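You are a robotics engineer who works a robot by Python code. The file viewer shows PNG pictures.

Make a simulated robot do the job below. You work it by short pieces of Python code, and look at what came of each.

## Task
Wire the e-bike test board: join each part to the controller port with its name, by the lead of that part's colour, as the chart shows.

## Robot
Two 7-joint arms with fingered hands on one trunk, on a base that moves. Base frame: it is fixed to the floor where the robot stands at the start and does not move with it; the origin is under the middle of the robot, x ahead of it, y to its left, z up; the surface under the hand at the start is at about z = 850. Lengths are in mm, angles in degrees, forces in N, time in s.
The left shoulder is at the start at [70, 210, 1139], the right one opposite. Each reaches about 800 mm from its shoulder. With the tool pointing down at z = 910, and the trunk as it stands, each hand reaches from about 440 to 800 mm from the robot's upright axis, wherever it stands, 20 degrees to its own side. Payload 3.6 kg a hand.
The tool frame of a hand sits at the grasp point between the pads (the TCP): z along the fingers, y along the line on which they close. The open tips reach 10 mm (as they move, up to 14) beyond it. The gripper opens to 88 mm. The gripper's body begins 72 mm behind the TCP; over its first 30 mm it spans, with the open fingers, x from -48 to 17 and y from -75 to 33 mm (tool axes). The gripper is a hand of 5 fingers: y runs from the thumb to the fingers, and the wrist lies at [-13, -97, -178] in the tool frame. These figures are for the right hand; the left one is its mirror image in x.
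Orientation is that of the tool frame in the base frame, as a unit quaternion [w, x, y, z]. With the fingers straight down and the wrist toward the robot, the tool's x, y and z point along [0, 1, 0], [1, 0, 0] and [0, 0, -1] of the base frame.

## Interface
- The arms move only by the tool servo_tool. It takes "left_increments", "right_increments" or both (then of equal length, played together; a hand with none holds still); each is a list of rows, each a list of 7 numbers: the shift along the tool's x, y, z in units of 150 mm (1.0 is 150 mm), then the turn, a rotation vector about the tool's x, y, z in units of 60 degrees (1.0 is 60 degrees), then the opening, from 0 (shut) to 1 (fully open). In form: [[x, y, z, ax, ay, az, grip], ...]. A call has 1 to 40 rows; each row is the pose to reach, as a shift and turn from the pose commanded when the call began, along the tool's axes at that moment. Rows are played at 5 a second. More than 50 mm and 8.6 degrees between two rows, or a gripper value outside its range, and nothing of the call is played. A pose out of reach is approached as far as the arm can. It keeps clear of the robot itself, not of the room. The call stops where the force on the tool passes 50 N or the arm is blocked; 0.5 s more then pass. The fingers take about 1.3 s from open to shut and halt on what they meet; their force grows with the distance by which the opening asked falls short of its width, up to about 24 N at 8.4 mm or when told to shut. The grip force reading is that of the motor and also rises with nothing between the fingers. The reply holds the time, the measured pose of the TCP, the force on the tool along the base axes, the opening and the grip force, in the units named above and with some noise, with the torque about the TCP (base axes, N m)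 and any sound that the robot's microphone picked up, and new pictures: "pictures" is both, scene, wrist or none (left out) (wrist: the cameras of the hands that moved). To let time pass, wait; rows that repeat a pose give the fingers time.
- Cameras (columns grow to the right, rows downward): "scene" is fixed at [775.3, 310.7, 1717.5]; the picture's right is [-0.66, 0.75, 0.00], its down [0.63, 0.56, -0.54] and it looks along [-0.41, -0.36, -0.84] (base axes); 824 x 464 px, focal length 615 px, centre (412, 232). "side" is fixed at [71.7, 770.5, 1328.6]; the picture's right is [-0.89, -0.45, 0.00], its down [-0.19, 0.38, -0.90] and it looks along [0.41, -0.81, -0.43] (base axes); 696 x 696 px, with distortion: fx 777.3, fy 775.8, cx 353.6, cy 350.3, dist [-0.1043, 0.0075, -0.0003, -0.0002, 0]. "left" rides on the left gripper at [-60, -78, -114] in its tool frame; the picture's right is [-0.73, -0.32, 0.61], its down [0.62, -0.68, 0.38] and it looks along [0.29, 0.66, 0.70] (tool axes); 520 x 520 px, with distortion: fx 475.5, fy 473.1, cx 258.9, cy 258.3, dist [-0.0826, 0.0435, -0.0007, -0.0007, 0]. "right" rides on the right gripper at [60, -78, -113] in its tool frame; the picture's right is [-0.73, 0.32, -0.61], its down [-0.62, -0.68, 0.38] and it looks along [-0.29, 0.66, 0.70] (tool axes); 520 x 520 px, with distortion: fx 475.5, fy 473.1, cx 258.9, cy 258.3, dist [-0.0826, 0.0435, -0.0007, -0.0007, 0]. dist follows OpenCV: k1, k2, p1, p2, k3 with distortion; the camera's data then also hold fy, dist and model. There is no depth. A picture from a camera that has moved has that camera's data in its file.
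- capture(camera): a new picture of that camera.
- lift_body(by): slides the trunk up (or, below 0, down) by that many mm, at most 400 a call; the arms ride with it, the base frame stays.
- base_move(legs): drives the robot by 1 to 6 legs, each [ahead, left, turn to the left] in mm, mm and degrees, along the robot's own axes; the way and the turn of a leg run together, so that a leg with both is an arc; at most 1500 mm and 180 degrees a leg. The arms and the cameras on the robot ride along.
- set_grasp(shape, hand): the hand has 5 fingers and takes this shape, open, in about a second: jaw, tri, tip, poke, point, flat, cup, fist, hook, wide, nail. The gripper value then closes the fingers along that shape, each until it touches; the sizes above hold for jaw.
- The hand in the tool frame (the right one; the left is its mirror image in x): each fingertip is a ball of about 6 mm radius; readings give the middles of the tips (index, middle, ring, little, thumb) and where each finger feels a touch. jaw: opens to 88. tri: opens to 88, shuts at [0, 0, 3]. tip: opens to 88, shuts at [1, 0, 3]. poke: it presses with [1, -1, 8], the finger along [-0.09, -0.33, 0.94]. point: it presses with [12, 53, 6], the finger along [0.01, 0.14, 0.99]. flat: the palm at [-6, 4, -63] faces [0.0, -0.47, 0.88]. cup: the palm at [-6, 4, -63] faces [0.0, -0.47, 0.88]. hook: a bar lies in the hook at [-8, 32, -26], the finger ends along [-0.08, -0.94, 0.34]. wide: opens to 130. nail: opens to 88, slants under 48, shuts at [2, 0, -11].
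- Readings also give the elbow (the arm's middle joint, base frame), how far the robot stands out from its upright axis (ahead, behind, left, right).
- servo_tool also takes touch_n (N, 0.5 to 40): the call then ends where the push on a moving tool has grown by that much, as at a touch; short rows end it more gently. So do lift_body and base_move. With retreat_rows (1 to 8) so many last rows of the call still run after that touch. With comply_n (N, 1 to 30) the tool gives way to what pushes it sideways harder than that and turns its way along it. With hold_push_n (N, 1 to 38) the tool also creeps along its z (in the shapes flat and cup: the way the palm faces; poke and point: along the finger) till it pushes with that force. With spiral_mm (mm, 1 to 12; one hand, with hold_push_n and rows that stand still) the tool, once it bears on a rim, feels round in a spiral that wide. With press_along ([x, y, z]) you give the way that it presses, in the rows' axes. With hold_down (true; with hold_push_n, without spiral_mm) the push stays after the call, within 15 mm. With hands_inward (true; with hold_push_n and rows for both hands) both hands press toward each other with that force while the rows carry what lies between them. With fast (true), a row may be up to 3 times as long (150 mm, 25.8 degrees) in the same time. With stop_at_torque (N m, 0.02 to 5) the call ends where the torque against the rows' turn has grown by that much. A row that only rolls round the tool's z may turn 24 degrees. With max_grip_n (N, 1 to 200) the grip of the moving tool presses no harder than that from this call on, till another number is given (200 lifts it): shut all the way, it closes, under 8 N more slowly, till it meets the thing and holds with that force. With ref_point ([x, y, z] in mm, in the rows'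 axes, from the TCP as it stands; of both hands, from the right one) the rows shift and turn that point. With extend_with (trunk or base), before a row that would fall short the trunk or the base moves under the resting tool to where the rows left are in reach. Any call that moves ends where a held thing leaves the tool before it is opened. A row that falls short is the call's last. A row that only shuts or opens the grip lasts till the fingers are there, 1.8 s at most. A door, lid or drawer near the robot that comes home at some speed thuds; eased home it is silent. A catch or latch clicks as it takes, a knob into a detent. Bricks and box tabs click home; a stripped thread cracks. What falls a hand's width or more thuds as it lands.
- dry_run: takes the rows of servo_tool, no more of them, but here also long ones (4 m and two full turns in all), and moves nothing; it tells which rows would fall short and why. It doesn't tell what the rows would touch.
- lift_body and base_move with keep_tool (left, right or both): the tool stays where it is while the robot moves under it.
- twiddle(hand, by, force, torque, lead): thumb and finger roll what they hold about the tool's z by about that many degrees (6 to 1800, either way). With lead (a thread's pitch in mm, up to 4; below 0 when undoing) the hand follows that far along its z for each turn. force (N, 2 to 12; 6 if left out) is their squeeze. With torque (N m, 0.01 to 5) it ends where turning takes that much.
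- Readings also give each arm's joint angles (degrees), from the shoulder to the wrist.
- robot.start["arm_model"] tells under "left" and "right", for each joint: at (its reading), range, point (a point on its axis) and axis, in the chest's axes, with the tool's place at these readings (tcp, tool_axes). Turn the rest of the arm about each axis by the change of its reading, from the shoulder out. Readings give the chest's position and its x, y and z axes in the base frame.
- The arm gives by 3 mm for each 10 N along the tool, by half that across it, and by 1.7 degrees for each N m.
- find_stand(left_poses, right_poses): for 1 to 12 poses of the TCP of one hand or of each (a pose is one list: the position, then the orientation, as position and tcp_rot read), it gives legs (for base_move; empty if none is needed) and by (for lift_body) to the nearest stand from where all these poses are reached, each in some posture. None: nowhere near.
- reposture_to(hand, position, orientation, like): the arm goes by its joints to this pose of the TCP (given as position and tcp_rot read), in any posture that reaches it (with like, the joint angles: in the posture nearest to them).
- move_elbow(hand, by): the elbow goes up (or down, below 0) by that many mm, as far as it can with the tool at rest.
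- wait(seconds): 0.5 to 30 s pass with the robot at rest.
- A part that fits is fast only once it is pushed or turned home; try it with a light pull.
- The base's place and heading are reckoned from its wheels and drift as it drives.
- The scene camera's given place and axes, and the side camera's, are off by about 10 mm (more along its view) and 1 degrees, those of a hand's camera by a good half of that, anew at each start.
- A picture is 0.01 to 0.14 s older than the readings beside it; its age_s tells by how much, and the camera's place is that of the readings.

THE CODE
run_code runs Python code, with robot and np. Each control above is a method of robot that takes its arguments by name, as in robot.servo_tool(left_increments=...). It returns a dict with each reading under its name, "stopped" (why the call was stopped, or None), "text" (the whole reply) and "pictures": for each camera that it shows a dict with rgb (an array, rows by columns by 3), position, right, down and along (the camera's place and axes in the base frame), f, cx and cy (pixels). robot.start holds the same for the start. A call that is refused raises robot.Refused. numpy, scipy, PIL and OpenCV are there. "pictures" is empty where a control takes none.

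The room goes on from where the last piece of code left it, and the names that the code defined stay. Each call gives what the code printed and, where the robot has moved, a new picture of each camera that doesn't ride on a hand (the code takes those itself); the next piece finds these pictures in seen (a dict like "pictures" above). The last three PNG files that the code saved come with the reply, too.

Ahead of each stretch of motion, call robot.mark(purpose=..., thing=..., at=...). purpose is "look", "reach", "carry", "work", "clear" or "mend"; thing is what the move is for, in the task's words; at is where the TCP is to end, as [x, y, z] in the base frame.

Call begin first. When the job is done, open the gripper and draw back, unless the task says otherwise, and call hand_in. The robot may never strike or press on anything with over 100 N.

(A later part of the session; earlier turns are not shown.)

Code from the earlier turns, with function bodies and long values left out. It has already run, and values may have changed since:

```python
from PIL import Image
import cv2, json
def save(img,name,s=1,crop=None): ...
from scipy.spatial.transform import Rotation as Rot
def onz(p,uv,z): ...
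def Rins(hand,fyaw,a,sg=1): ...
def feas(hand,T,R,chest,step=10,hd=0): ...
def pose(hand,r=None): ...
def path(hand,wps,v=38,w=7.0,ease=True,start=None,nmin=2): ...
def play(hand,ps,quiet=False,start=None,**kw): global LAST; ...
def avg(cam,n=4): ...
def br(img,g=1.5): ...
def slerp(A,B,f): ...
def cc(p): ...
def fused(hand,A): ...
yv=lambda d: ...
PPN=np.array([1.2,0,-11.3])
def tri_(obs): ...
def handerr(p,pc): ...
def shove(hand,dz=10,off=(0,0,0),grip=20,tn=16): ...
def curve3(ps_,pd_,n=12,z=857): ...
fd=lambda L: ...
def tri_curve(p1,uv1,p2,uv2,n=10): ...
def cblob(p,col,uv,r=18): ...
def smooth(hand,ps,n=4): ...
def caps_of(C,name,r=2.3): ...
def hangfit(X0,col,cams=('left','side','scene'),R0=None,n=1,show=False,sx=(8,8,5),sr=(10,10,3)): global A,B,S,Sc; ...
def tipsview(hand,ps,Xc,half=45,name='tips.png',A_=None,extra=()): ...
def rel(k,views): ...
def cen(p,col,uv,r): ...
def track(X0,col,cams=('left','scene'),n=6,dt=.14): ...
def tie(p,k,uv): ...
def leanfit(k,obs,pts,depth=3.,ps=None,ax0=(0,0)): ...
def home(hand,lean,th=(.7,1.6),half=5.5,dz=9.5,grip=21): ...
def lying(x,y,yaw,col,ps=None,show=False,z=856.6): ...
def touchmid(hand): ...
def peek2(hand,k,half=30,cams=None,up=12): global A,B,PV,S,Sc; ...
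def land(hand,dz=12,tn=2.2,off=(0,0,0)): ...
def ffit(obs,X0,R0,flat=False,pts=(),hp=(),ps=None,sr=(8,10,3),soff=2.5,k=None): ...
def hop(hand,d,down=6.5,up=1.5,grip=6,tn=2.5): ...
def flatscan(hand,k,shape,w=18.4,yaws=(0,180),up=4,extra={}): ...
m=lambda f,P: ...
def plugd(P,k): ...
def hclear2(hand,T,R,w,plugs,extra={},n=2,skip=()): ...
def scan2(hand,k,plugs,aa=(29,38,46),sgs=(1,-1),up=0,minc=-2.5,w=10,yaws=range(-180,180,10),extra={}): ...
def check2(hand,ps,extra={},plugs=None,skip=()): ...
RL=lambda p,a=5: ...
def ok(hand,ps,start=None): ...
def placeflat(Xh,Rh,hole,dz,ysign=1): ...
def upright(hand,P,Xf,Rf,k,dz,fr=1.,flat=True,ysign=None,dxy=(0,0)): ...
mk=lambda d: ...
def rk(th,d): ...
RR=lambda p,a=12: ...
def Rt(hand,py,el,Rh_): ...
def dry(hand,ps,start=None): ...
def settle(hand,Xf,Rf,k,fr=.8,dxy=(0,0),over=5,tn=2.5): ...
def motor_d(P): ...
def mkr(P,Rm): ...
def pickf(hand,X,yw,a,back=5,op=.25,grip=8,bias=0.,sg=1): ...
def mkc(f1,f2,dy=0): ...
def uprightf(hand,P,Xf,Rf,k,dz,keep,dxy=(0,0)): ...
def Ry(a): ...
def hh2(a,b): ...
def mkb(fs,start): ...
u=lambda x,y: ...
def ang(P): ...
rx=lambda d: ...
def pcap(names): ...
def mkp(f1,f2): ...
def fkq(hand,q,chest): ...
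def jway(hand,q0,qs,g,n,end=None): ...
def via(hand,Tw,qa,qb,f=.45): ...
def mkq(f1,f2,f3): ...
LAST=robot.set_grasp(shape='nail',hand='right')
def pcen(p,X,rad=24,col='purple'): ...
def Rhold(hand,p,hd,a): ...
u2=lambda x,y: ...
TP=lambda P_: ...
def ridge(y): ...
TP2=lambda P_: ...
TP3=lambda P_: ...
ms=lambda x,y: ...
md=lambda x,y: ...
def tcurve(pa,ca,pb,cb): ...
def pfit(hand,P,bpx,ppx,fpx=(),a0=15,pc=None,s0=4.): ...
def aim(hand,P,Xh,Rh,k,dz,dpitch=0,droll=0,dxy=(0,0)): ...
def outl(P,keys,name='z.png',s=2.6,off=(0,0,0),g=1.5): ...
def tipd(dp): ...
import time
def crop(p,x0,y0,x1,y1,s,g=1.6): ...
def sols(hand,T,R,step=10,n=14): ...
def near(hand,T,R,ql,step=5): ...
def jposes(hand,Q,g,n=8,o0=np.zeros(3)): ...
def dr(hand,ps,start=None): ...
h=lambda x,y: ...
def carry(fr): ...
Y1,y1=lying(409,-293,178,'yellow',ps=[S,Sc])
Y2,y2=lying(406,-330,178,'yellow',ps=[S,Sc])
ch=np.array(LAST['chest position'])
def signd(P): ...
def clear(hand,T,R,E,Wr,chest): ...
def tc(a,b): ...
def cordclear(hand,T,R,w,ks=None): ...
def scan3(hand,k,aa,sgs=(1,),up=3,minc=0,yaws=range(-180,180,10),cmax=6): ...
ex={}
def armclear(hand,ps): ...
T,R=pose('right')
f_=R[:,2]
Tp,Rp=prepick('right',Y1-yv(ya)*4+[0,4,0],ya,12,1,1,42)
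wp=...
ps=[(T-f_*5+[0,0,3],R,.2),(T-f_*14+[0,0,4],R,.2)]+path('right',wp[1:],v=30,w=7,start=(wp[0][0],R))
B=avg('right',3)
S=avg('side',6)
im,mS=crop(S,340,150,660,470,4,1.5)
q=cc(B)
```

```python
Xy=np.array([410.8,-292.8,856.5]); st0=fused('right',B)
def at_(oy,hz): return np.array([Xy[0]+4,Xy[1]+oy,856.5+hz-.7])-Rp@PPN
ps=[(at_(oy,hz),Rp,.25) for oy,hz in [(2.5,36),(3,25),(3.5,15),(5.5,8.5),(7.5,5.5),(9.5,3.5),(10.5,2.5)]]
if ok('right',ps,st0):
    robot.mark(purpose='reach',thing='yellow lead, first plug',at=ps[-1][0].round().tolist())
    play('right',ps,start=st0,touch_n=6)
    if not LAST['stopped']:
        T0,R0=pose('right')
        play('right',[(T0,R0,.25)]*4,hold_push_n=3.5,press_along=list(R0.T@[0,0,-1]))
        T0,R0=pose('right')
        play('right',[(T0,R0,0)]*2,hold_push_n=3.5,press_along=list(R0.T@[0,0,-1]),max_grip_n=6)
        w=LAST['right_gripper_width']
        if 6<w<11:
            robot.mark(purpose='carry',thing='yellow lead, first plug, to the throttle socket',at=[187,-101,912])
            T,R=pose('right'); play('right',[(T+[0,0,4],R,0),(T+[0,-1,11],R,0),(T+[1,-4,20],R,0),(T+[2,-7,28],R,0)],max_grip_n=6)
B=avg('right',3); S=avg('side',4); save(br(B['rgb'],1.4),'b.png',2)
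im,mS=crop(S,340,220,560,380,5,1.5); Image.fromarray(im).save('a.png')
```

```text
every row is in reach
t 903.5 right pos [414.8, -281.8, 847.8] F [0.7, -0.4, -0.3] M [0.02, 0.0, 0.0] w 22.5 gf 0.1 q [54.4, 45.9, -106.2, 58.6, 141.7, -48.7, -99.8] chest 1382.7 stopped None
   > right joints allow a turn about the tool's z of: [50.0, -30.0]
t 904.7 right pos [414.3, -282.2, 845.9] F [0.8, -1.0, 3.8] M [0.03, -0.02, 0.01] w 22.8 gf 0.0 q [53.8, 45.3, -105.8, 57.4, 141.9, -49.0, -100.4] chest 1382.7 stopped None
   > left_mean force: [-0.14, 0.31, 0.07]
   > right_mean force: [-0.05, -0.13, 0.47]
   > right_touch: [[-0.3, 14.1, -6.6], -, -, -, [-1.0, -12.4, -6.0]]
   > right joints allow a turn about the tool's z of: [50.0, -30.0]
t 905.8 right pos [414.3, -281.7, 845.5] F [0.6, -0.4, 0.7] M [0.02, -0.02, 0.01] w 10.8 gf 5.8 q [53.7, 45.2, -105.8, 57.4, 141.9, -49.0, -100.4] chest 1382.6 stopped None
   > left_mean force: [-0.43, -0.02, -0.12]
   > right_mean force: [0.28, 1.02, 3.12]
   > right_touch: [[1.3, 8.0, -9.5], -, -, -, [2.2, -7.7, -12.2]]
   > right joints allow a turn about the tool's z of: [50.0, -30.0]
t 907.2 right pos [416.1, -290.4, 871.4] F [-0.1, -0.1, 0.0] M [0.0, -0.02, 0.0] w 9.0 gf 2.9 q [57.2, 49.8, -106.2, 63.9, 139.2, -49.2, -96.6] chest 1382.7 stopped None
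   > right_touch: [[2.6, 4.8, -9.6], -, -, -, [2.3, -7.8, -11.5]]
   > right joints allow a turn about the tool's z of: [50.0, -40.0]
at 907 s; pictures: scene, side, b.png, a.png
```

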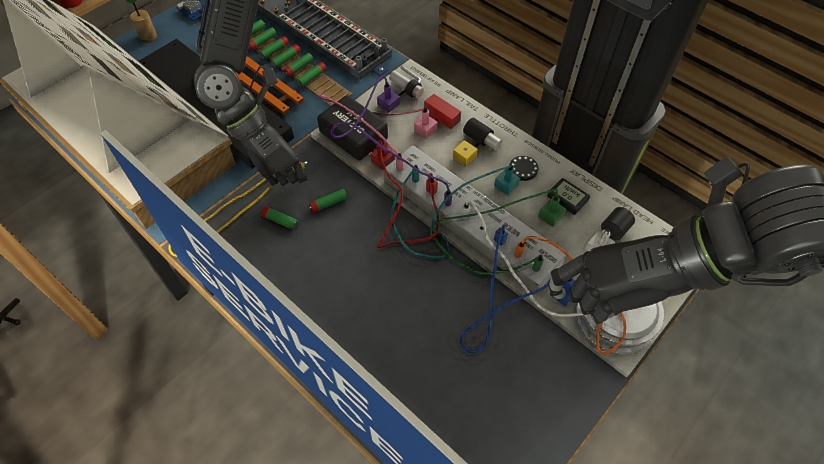

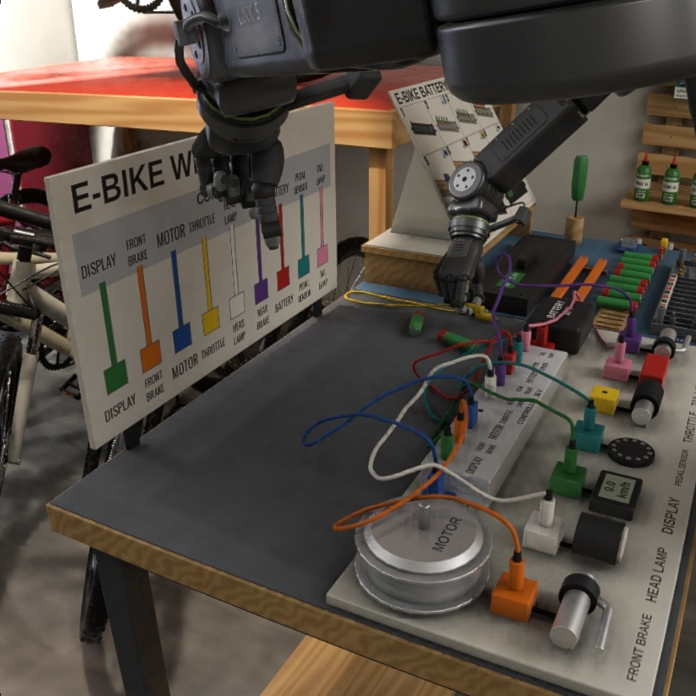

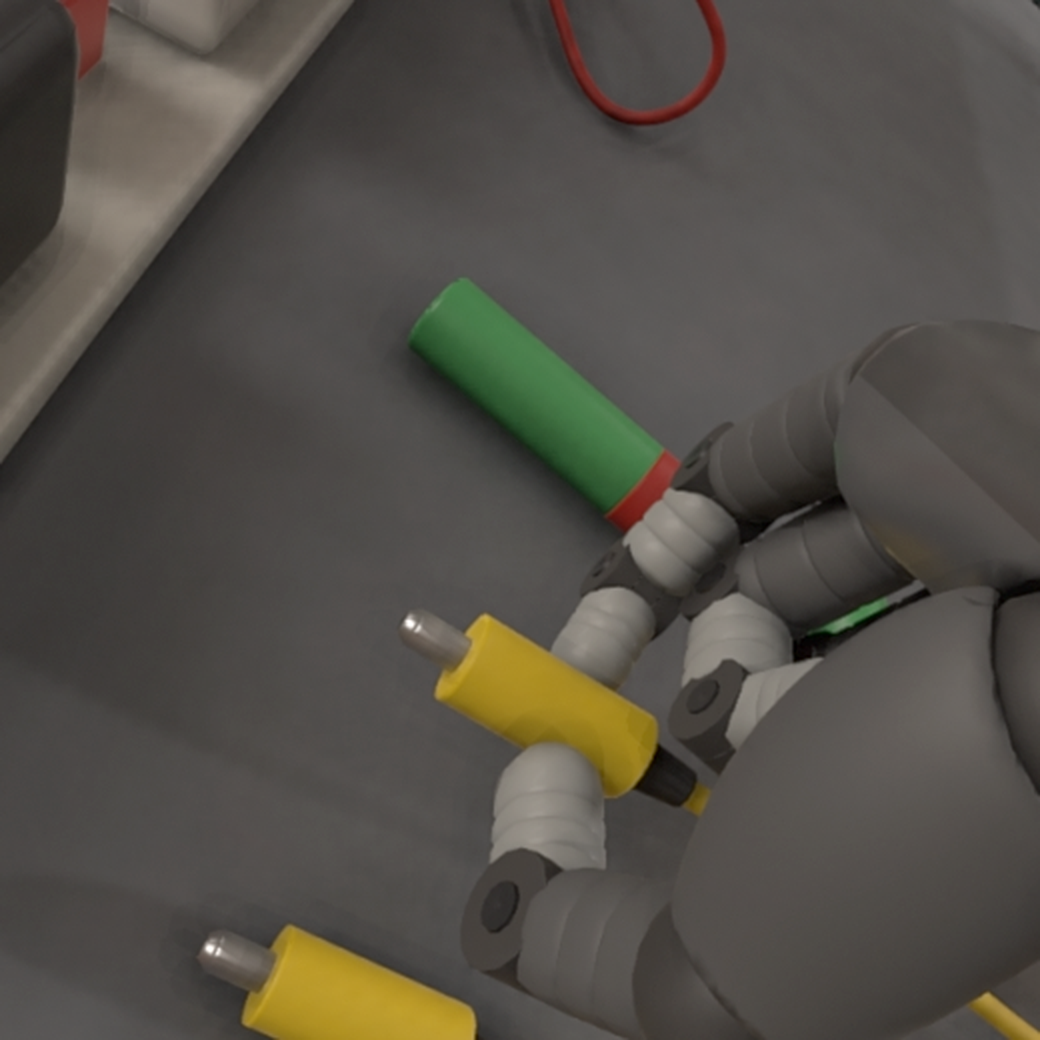

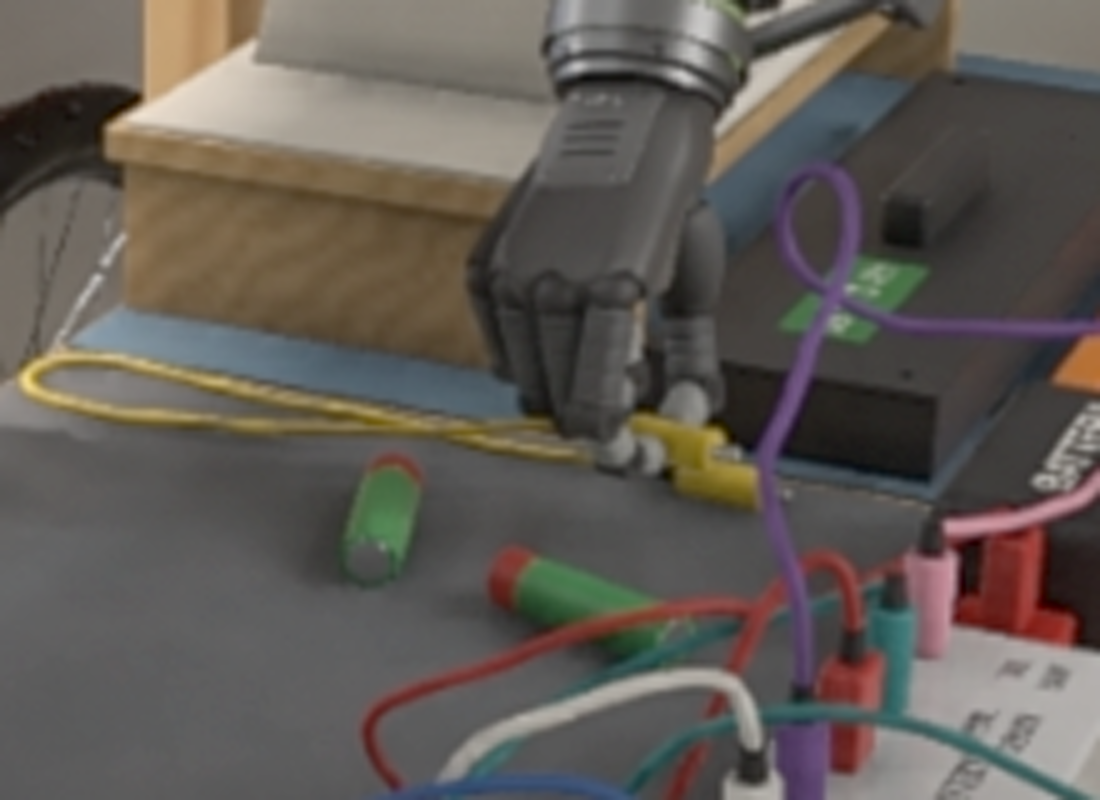

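```python
bpx=[h(*p) for p in [(487,614),(520,633),(560,657),(625,696),(650,712),(437,698),(470,718),(515,745),(606,797)]]
ppx=[h(*p) for p in [(425,611),(460,632),(412,644),(445,665),(401,622)]]
Xh,Rh=pfit('right',B,bpx,ppx,a0=10); print(Xh,Rh[:,2])
T,R=pose('right')
LW=[((421,-293,903),-8,95),((450,-295,965),-6,76),((505,-298,1030),-3,54),((552,-303,1095),0,36),((556,-312,1165),0,24),((515,-322,1245),0,15),((468,-328,1320),0,10),((445,-330,1380),0,8),((455,-322,1425),0,8)]
wpL=[(np.array(p,float),Rins('right',hd,pt),0) for p,hd,pt in LW]
psL=path('right',wpL,v=26,w=6)
check2('right',psL,ex); armclear('right',psL); ok('right',psL)
print([p[0].round().astype(int).tolist() for p in psL])
for P,hd,pt in [((500,-200,1425),10,8),((560,-40,1425),20,8),((560,-40,1350),20,10),((500,-90,1290),10,12),((400,-100,1200),5,15),((320,-100,1100),0,18),((250,-100,1010),0,20),((195,-100,950),0,22)]:
    f=feas('right',np.array(P,float),Rins('right',hd,pt),ch,10); print(P,int(f[0]),None if f[1] is None else f[1].round())
```

```text
pfit a,tilt,s,dy,dz,scale [12.2  0.2  3.1  0.4 -0.3  0.4] rms 1.1 axis w [-0.99  0.14 -0.01]
[  5.82  -1.57 -11.06] [0.98 0.   0.21]
right 27 margin [29, 34, 39, 44, 48, 48, 46, 45, 44, 43, 43, 43, 41, 39, 36, 32, 29, 26, 22, 19, 17, 14, 13, 12, 12, 13, 14]
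  clear [((38.2, 'mat', 0), 0), ((54.2, 'pack', 15), 1), ((58.9, 'pu_10', 11), 2), ((66.1, 'pu_10', 10), 3)]
  sign [32, 48, 59, 70, 74, 73, 70, 68, 65, 63, 60, 58, 60, 65, 74, 89, 107, 126, 147, 168, 191, 213, 235, 257, 276, 288, 294]
every row is in reach
[[418, -291, 884], [424, -293, 907], [432, -294, 927], [441, -294, 946], [451, -295, 965], [464, -296, 982], [479, -297, 999], [494, -297, 1017], [508, -298, 1035], [523, -300, 1055], [538, -302, 1076], [550, -303, 1097], [554, -306, 1122], [555, -310, 1147], [551, -313, 1171], [541, -316, 1194], [530, -318, 1217], [518, -321, 1239], [505, -323, 1261], [492, -325, 1282], [478, -327, 1304], [466, -328, 1326], [457, -329, 1350], [449, -329, 1374], [449, -327, 1398], [453, -324, 1416], [455, -322, 1425]]
(500, -200, 1425) 14 [-28.  99.  41. 129. 118. -11. -99.]
(560, -40, 1425) 28 [103.  53. -91. 115.  75. -13. -59.]
(560, -40, 1350) 27 [ 93.  53. -92. 117.  54. -10. -46.]
(500, -90, 1290) 9 [ 83.  66. -92. 135.   7. -22.  -5.]
(400, -100, 1200) -5 [ 58.  71. -94. 150. -26. -38.   6.]
(320, -100, 1100) -1 [  45.   64. -115.  145.  -59.  -56.   18.]
(250, -100, 1010) 13 [  38.   53. -129.  131.  -76.  -68.   29.]
(195, -100, 950) 25 [   3.   54. -100.  118.  -92.  -55.   34.]
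at 907 s; pictures: scene, side
```

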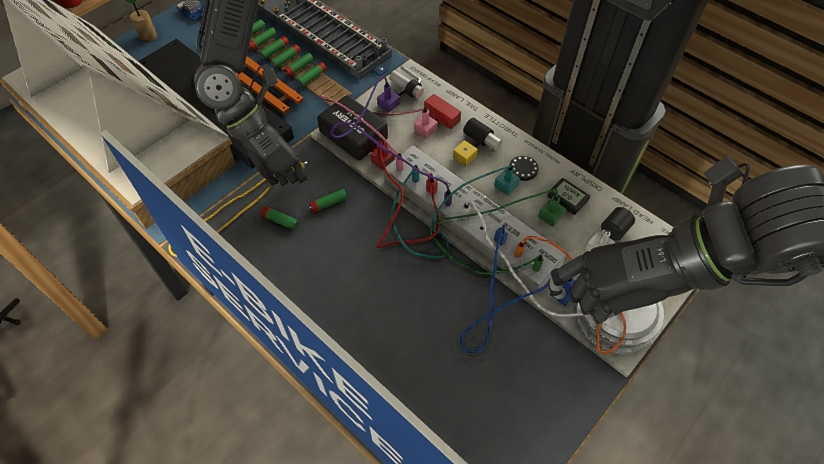

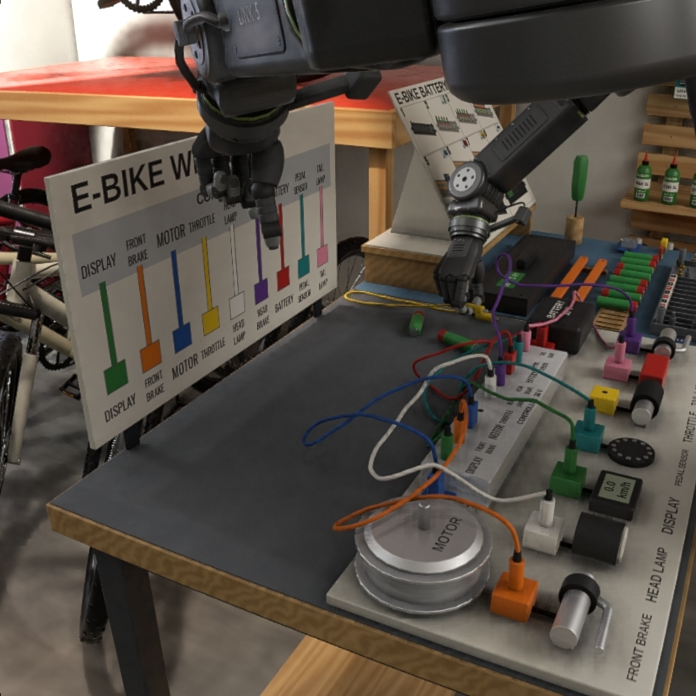

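```python
play('right',psL[:13],max_grip_n=8)
B=avg('right',2); S=avg('side',4); Sc=avg('scene',4)
im,mS=crop(S,320,100,580,380,4,1.5); Image.fromarray(im).save('a.png'); save(br(B['rgb'],1.4),'b.png',1.5)
```

```text
t 910.3 right pos [554.5, -306.4, 1123.4] F [0.0, -0.4, 0.0] M [0.02, 0.0, 0.01] w 8.3 gf 3.6 q [51.7, 76.8, -74.0, 102.9, 139.9, -14.5, -138.6] chest 1383.2 stopped None
   > right_touch: [[2.4, 5.4, -10.2], -, -, -, [1.9, -7.6, -10.1]]
   > right joints allow a turn about the tool's z of: [130.0, -160.0]
at 910 s; pictures: scene, side, a.png, b.png
```

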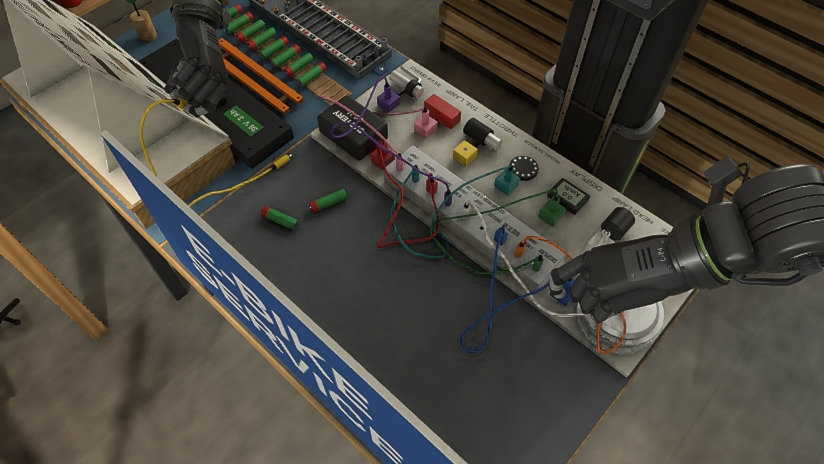

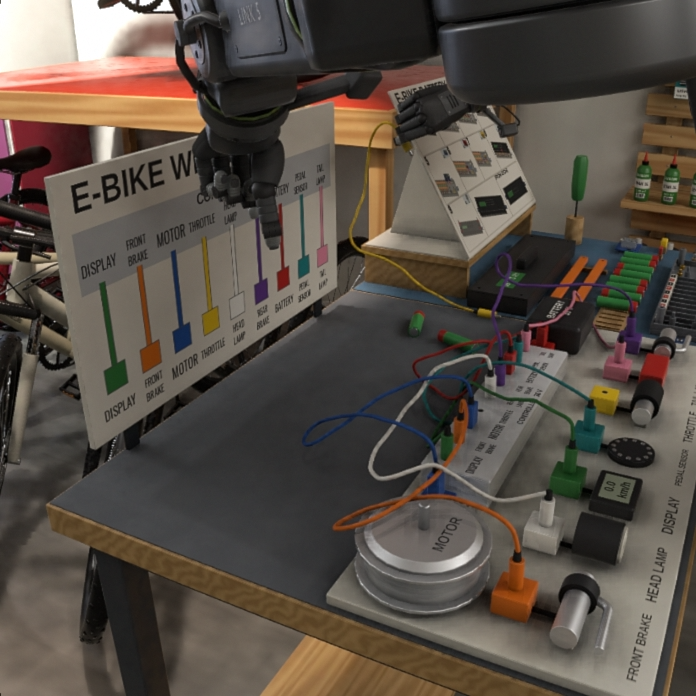

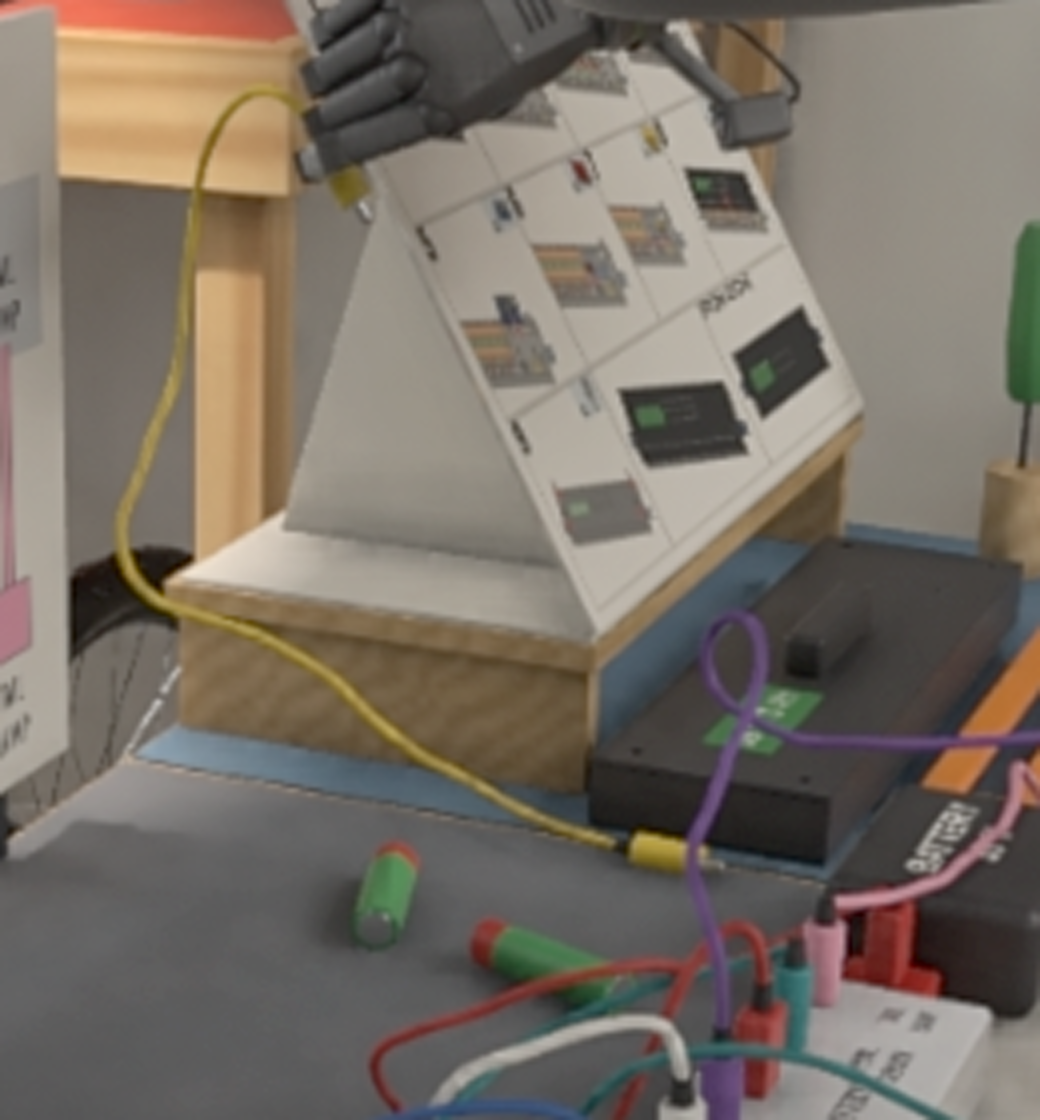

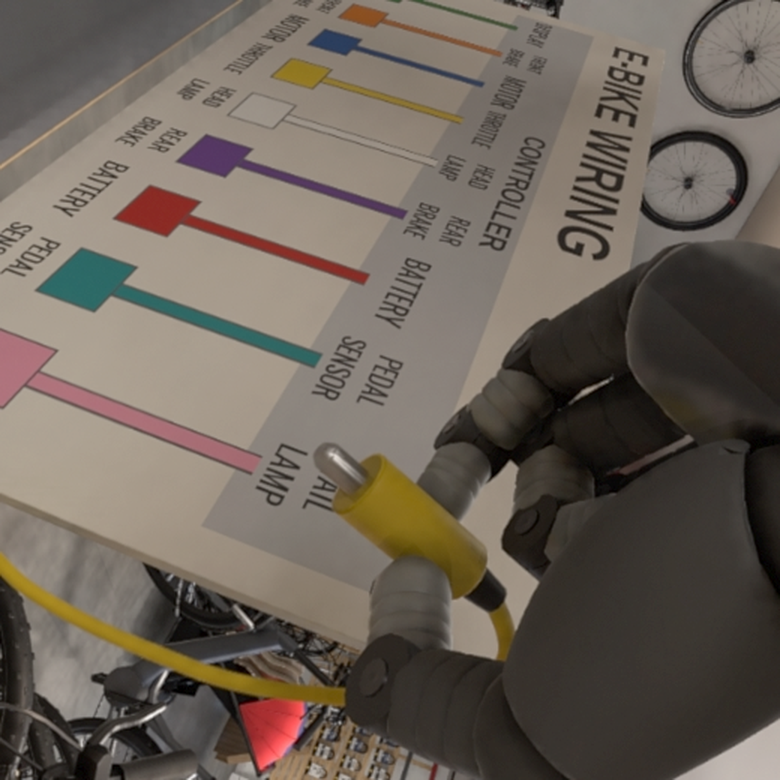

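```python
Rnat=np.c_[[0,1.,0],[0,0,1.],[1.,0,0]]
def Rh_(hd,pt,ro): return Rot.from_euler('ZYX',[hd,pt,ro],degrees=True).as_matrix()@Rnat
print(np.abs(Rh_(20,28,-90)-Rins('right',20,28)).max())
LW=[((553,-312,1180),0,16,-68),((520,-321,1248),3,3,-35),((478,-326,1315),6,-9,0),((455,-326,1375),8,-16,25),((470,-312,1435),10,-19,36)]
psL=path('right',[(np.array(p,float),Rh_(*e),0) for p,*e in LW],v=24,w=7)
check2('right',psL,ex); armclear('right',psL); ok('right',psL)
print([p[0].round().astype(int).tolist() for p in psL])
LW2=[((520,-200,1440),18,-19,36),((565,-20,1435),28,-19,36),((565,5,1370),30,-17,32),((560,-50,1290),35,-8,10),((500,-70,1190),50,6,-20),((420,-40,1090),65,20,-50),((345,10,1010),78,30,-80),((305,32,965),80,36,-90)]
ps2=path('right',[(np.array(p,float),Rh_(*e),0) for p,*e in LW2],v=45,w=8,start=psL[-1][:2])
check2('right',ps2,ex); print(len(ps2)); print(dr('right',(psL[1::3]+psL[-1:]+ps2[::1])[:40]))
```

```text
2.220446049250313e-16
right 23 margin [40, 39, 38, 37, 37, 36, 35, 34, 33, 32, 31, 29, 27, 26, 24, 21, 19, 16, 13, 11, 9, 8, 8]
  clear [((90.0, 'chart', 51), 0), ((94.4, 'chart', 51), 1), ((95.6, 'chart', 0), 2), ((96.3, 'chart', 0), 3)]
  sign [62, 65, 69, 73, 79, 86, 95, 103, 112, 122, 132, 142, 153, 164, 176, 189, 203, 217, 232, 247, 256, 262, 265]
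every row is in reach
[[554, -307, 1130], [554, -308, 1144], [554, -310, 1158], [553, -311, 1172], [550, -313, 1186], [544, -314, 1199], [538, -316, 1212], [531, -318, 1225], [525, -320, 1238], [518, -321, 1250], [511, -322, 1262], [503, -323, 1274], [496, -324, 1286], [488, -325, 1299], [481, -326, 1311], [474, -326, 1325], [469, -326, 1340], [463, -326, 1355], [458, -325, 1371], [459, -323, 1390], [464, -318, 1411], [468, -314, 1427], [470, -312, 1435]]
right 29 margin [9, 11, 14, 17, 21, 26, 32, 33, 34, 37, 40, 41, 42, 42, 43, 41, 37, 34, 31, 29, 29, 29, 29, 31, 32, 32, 34, 37, 39]
  clear [((4.4, 'wh_2', 12), 28), ((12.2, 'wh_2', 0), 27), ((31.4, 'pu_8', 79), 21), ((33.8, 'pu_8', 79), 22)]
29
right hand would fall short: row 14 (row 14: the arm would meet the robot's body; short by 33.0 mm and 2.0 degrees; another posture of the arm reaches the last pose; with extend_with the robot looks for a place from which the rows are in reach)
at 910 s; pictures: scene, side
```

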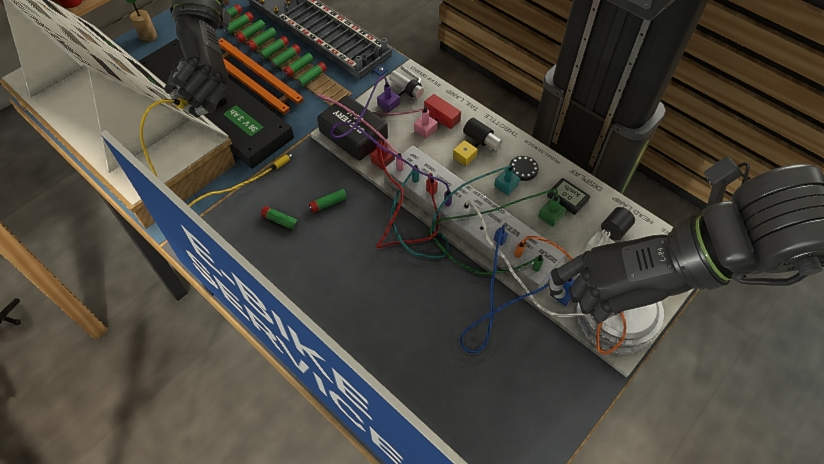

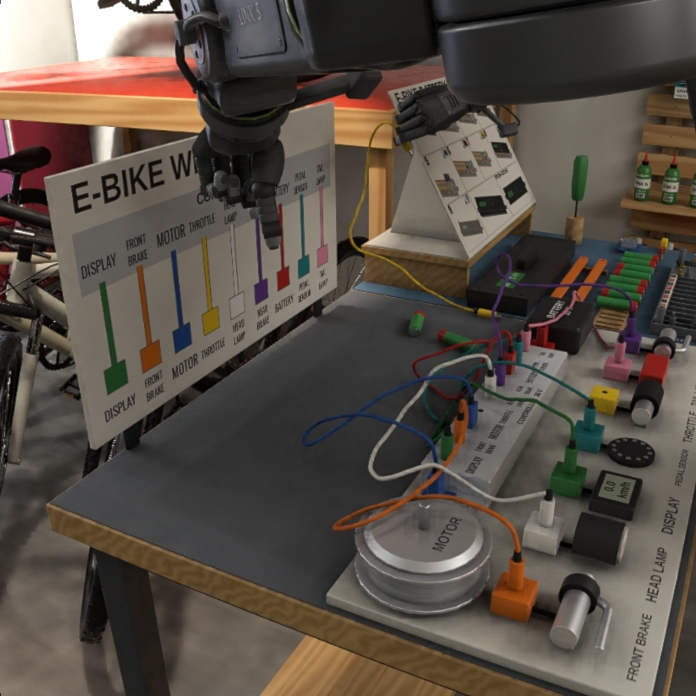

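```python
for hs in [(10,18,28,30),(15,30,42,45),(20,38,52,55)]:
  for pt,ro in [(-19,36),(-12,30)]:
    LW=[((553,-312,1180),0,16,-68),((520,-321,1248),3,3,-35),((482,-326,1315),hs[0]*.5,-9,0),((462,-326,1375),hs[0]*.8,pt*.85,ro*.7),((485,-308,1430),hs[0],pt,ro)]
    psL=path('right',[(np.array(p,float),Rh_(*e),0) for p,*e in LW],v=24,w=7)
    LW2=[((550,-200,1432),hs[1],pt,ro),((570,-30,1425),hs[2],pt,ro),((568,5,1365),hs[3],pt*.9,ro*.9),((560,-50,1290),hs[3]+5,-8,10),((500,-70,1190),60,6,-20),((420,-40,1090),70,20,-50),((345,10,1010),78,30,-80),((305,32,965),80,36,-90)]
    ps2=path('right',[(np.array(p,float),Rh_(*e),0) for p,*e in LW2],v=45,w=8,start=psL[-1][:2])
    print(hs,pt,ro,len(psL),len(ps2),dr('right',(psL[1::2]+psL[-1:]+ps2)[:40])[:170])
```

```text
(10, 18, 28, 30) -19 36 23 29 right hand would fall short: row 16 (row 16: the arm would meet the robot's body; short by 22.0 mm and 1.0 degrees; another posture of the arm reaches the last pose; with
(10, 18, 28, 30) -12 30 22 28 every row is in reach
(15, 30, 42, 45) -19 36 23 28 right hand would fall short: row 19, 20, 21 (row 19: the arm would meet the robot's body; short by 30.0 mm and 2.0 degrees; another posture of the arm reaches the last po
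(15, 30, 42, 45) -12 30 22 27 every row is in reach
(20, 38, 52, 55) -19 36 23 28 every row is in reach
(20, 38, 52, 55) -12 30 22 27 every row is in reach
at 910 s; pictures: scene, side
```

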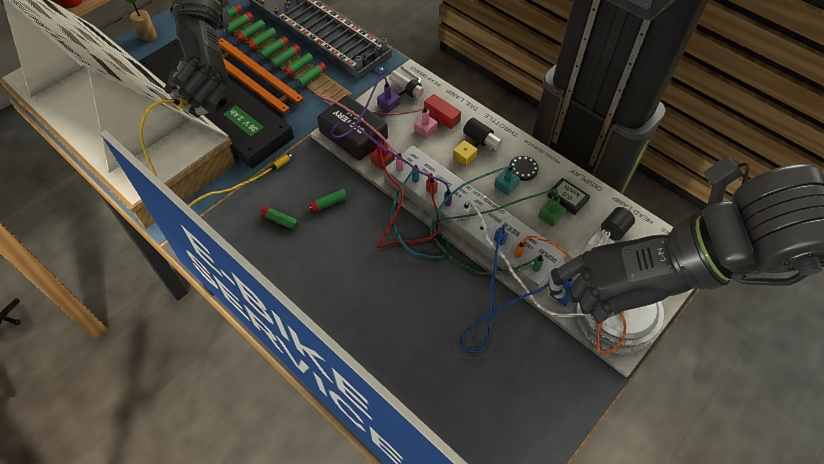

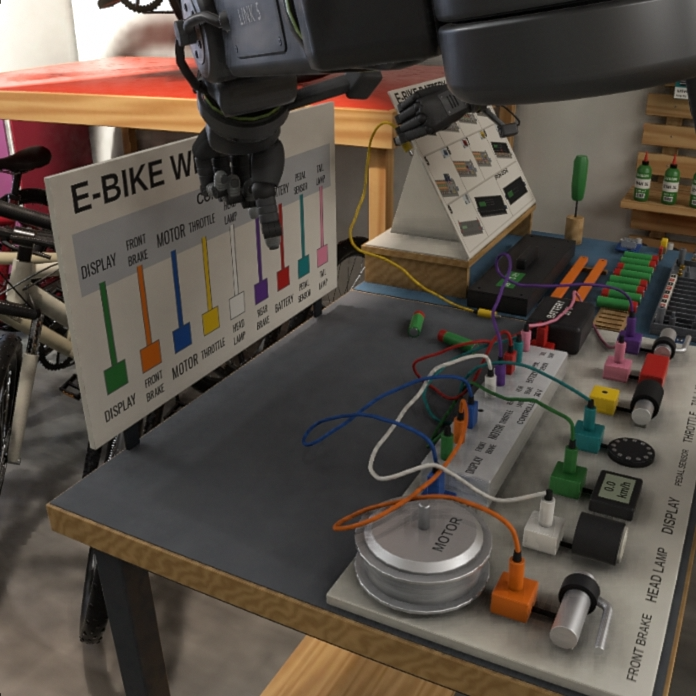

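```python
hs=(18,36,48,52); pt,ro=-15,30
LW=[((553,-310,1180),0,16,-68),((520,-314,1248),3,3,-35),((482,-316,1315),hs[0]*.5,-9,0),((462,-316,1375),hs[0]*.8,pt*.85,ro*.7),((485,-305,1430),hs[0],pt,ro)]
psL=path('right',[(np.array(p,float),Rh_(*e),0) for p,*e in LW],v=24,w=7)
print([p[0].round().astype(int).tolist() for p in psL])
if ok('right',psL): play('right',psL[:15],max_grip_n=8)
B=avg('right',2); S=avg('side',4); Sc=avg('scene',4)
im,mS=crop(S,320,60,580,380,3.5,1.5); Image.fromarray(im).save('a.png'); save(br(B['rgb'],1.4),'b.png',1.5)
```

```text
[[554, -307, 1131], [554, -308, 1145], [554, -309, 1159], [553, -310, 1173], [549, -310, 1187], [543, -311, 1200], [537, -312, 1214], [530, -313, 1227], [524, -314, 1240], [517, -314, 1253], [510, -315, 1265], [504, -315, 1277], [497, -315, 1289], [490, -316, 1301], [483, -316, 1314], [477, -316, 1330], [471, -316, 1348], [466, -316, 1366], [467, -314, 1386], [475, -310, 1407], [482, -306, 1423], [485, -305, 1430]]
every row is in reach
t 914.1 right pos [483.0, -315.1, 1312.4] F [-0.2, -0.5, -0.7] M [-0.04, 0.0, 0.0] w 7.5 gf 3.5 q [-5.8, 9.2, 23.2, 119.9, 149.7, -27.7, -122.2] chest 1383.8 stopped None
   > right_touch: [[2.8, 5.1, -10.5], -, -, -, [1.7, -7.9, -11.1]]
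   > right joints allow a turn about the tool's z of: [60.0, -190.0]
at 915 s; pictures: scene, side, a.png, b.png
```

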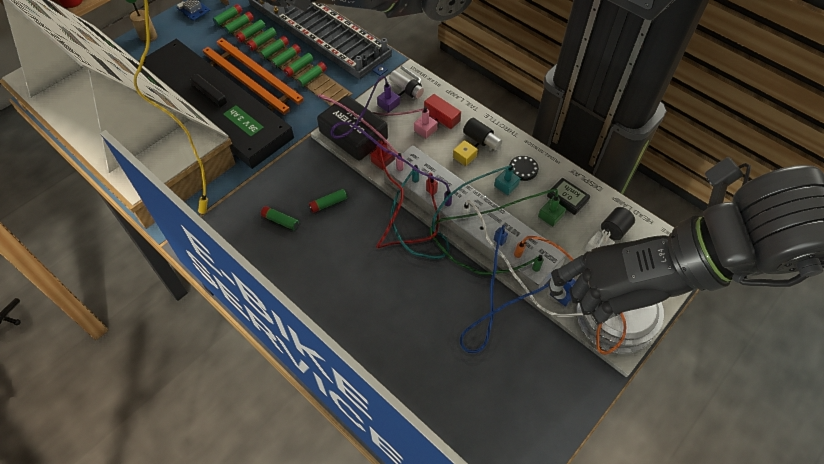

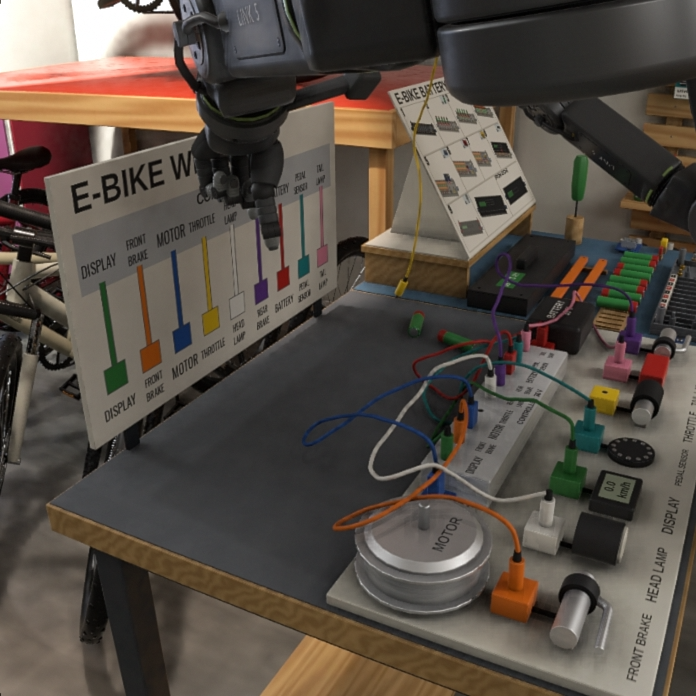

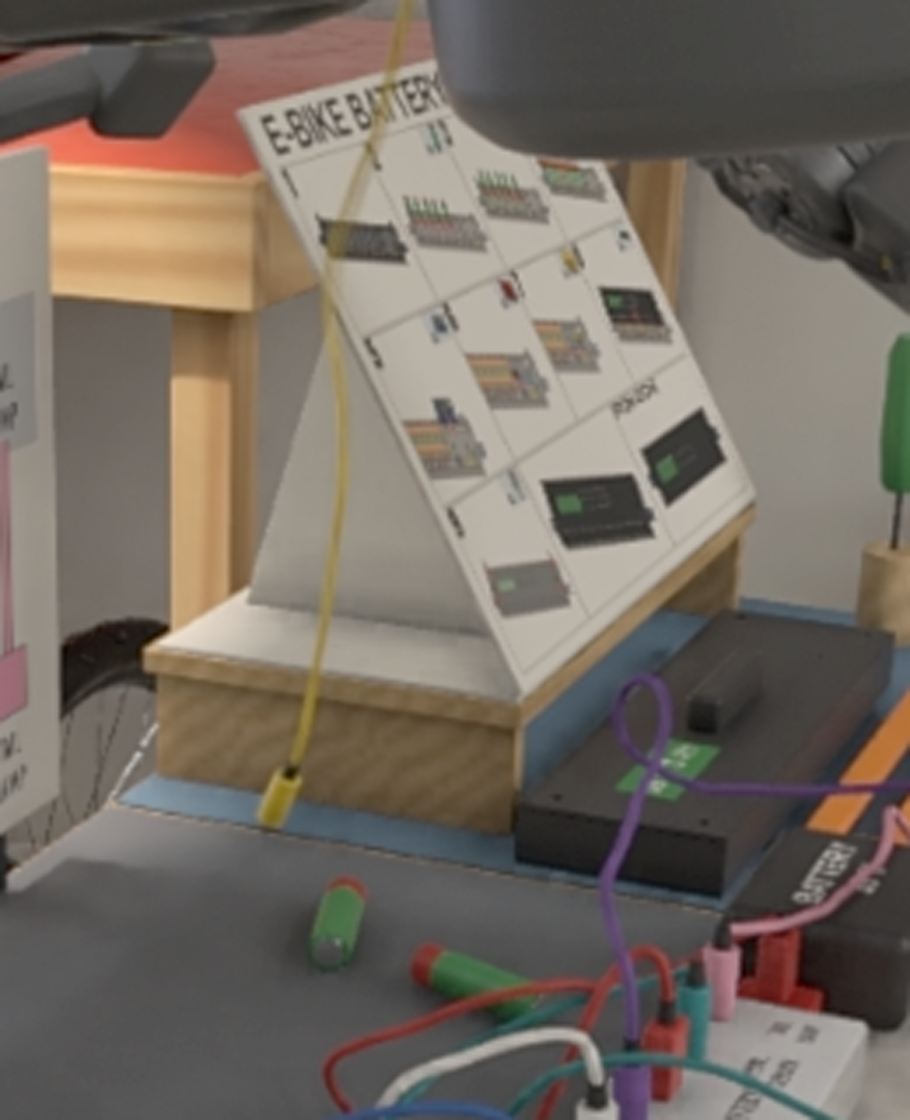

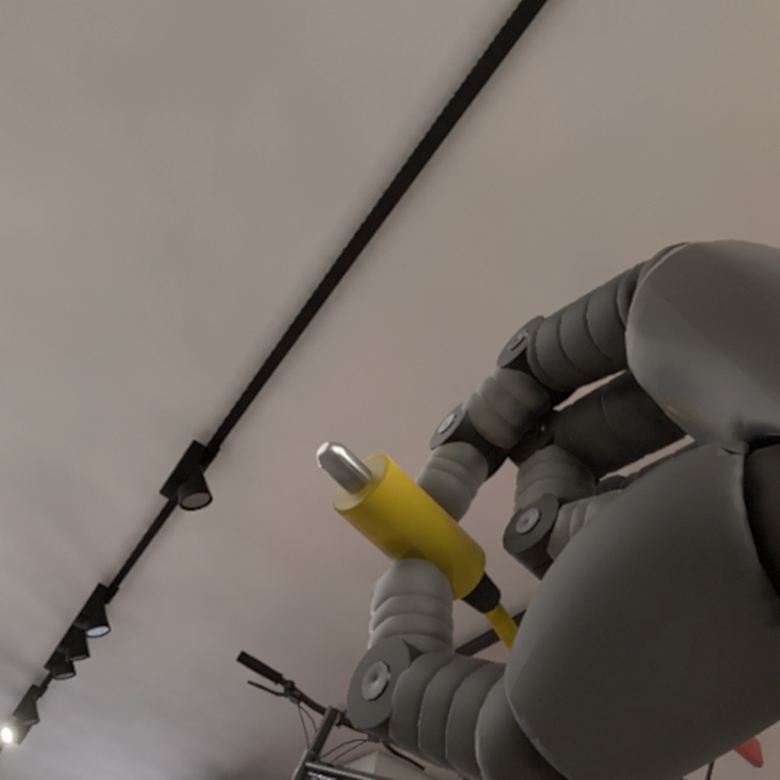

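```python
S=avg('side',3); Sc=avg('scene',3)
im,mS=crop(S,370,230,470,330,8,1.5); im2,mSc=crop(Sc,160,140,260,240,8,1.5); Image.fromarray(np.hstack([im,im2])).save('a.png')
im3,mSc2=crop(Sc,60,0,360,260,4,1.5); Image.fromarray(im3).save('b.png')
print(LAST['right_elbow'])
```

```text
[66.8, -271.9, 1082.8]
at 918 s; pictures: a.png, b.png
```

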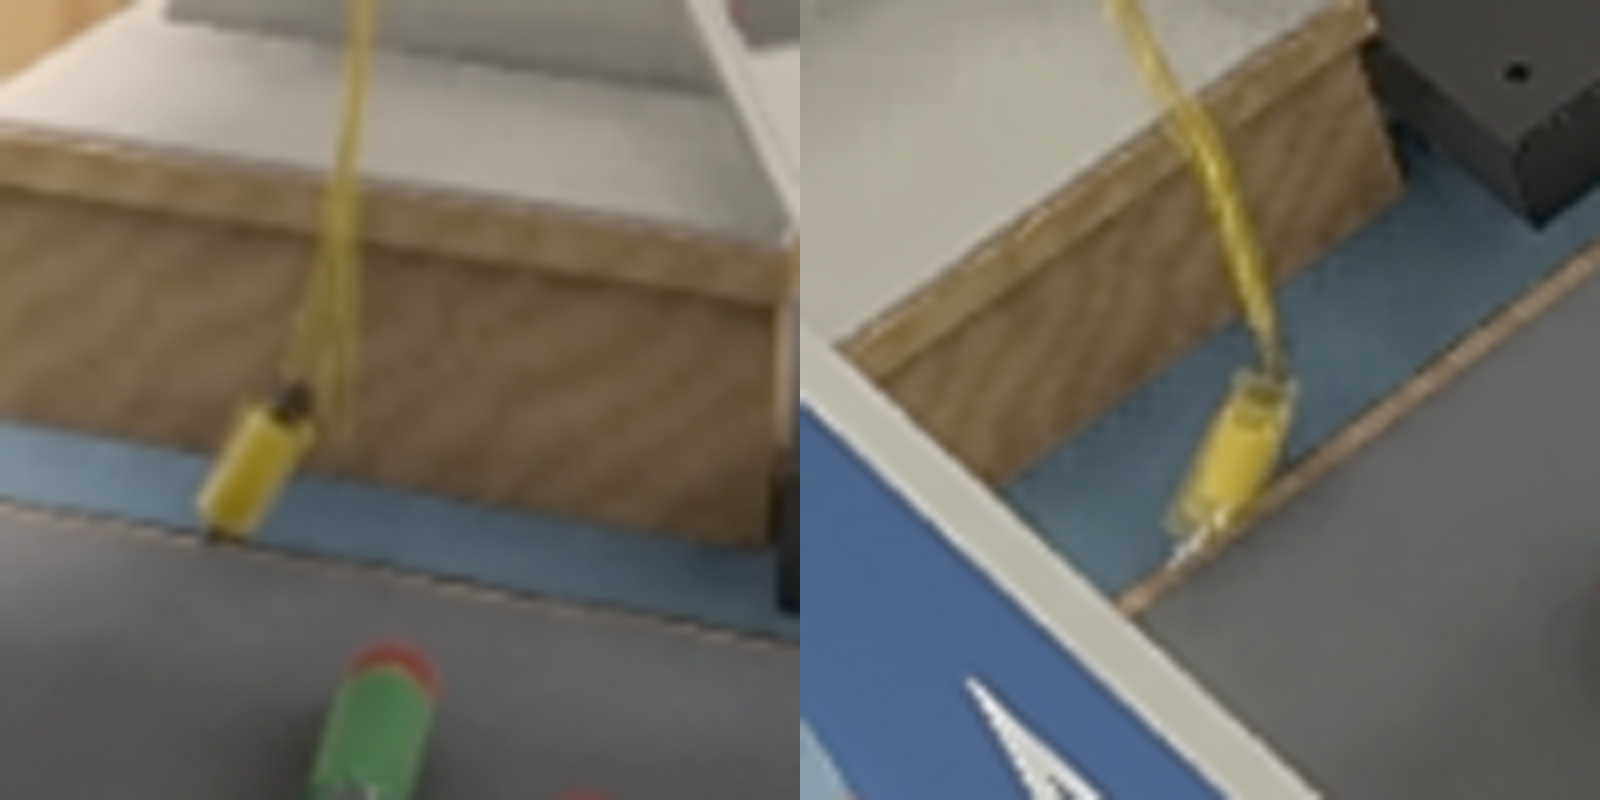

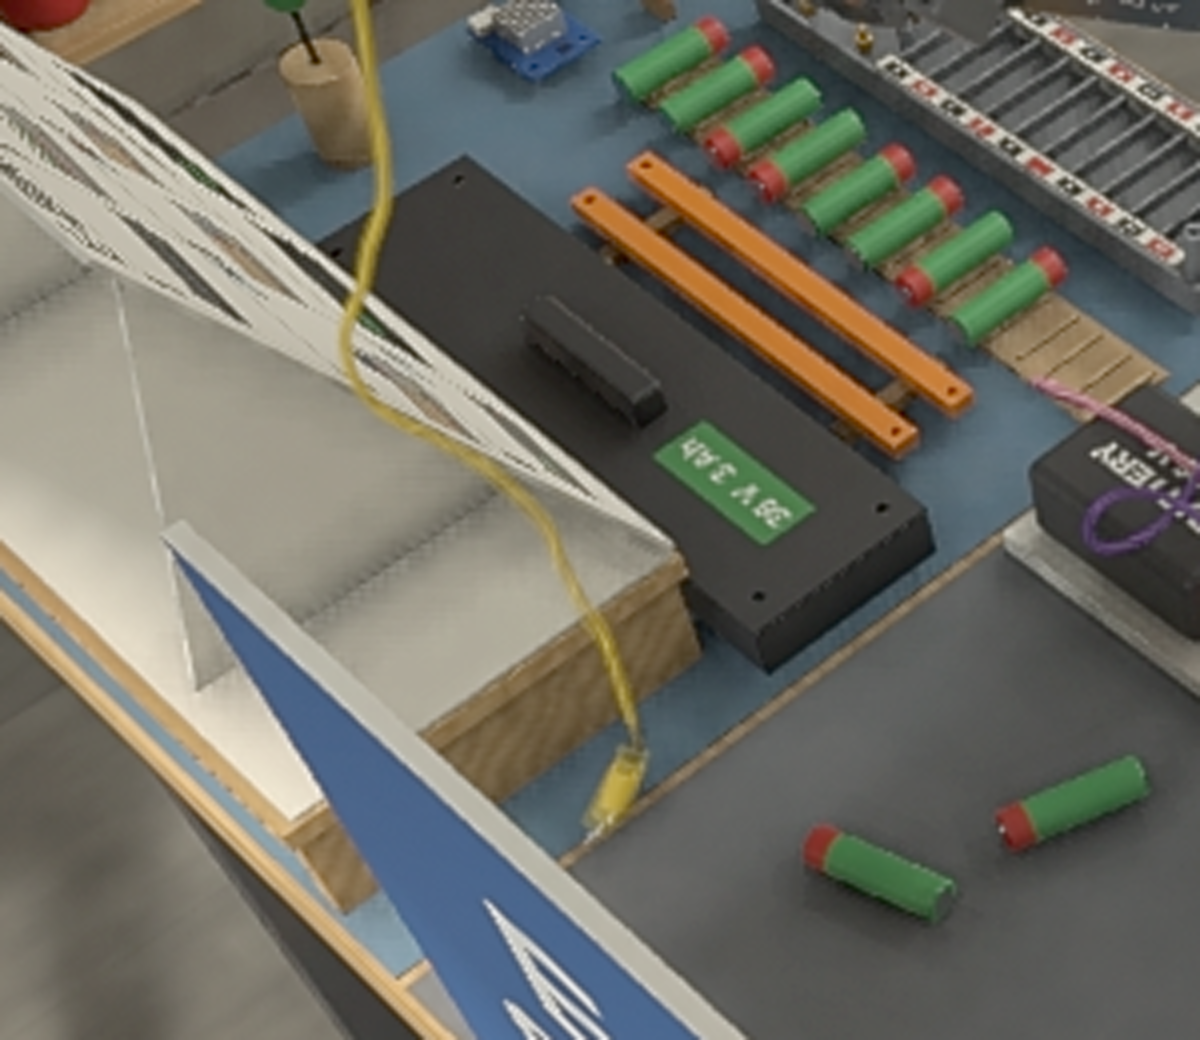

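```python
fr=[]
for i in range(6):
    r=robot.capture(camera='side'); p=r['pictures']['side']; r2=robot.capture(camera='scene'); p2=r2['pictures']['scene']
    a_=cv2.resize(br(p['rgb'],1.5)[200:330,380:480],None,fx=3,fy=3,interpolation=cv2.INTER_CUBIC); b_=cv2.resize(br(p2['rgb'],1.5)[110:240,170:270],None,fx=3,fy=3,interpolation=cv2.INTER_CUBIC)
    fr.append(np.vstack([a_,b_])); print(r.get('time'),r2.get('time'),end=' | '); time.sleep(.15)
Image.fromarray(np.hstack(fr)).save('a.png')
```

```text
None None | None None | None None | None None | None None | None None |
at 922 s; pictures: a.png
```

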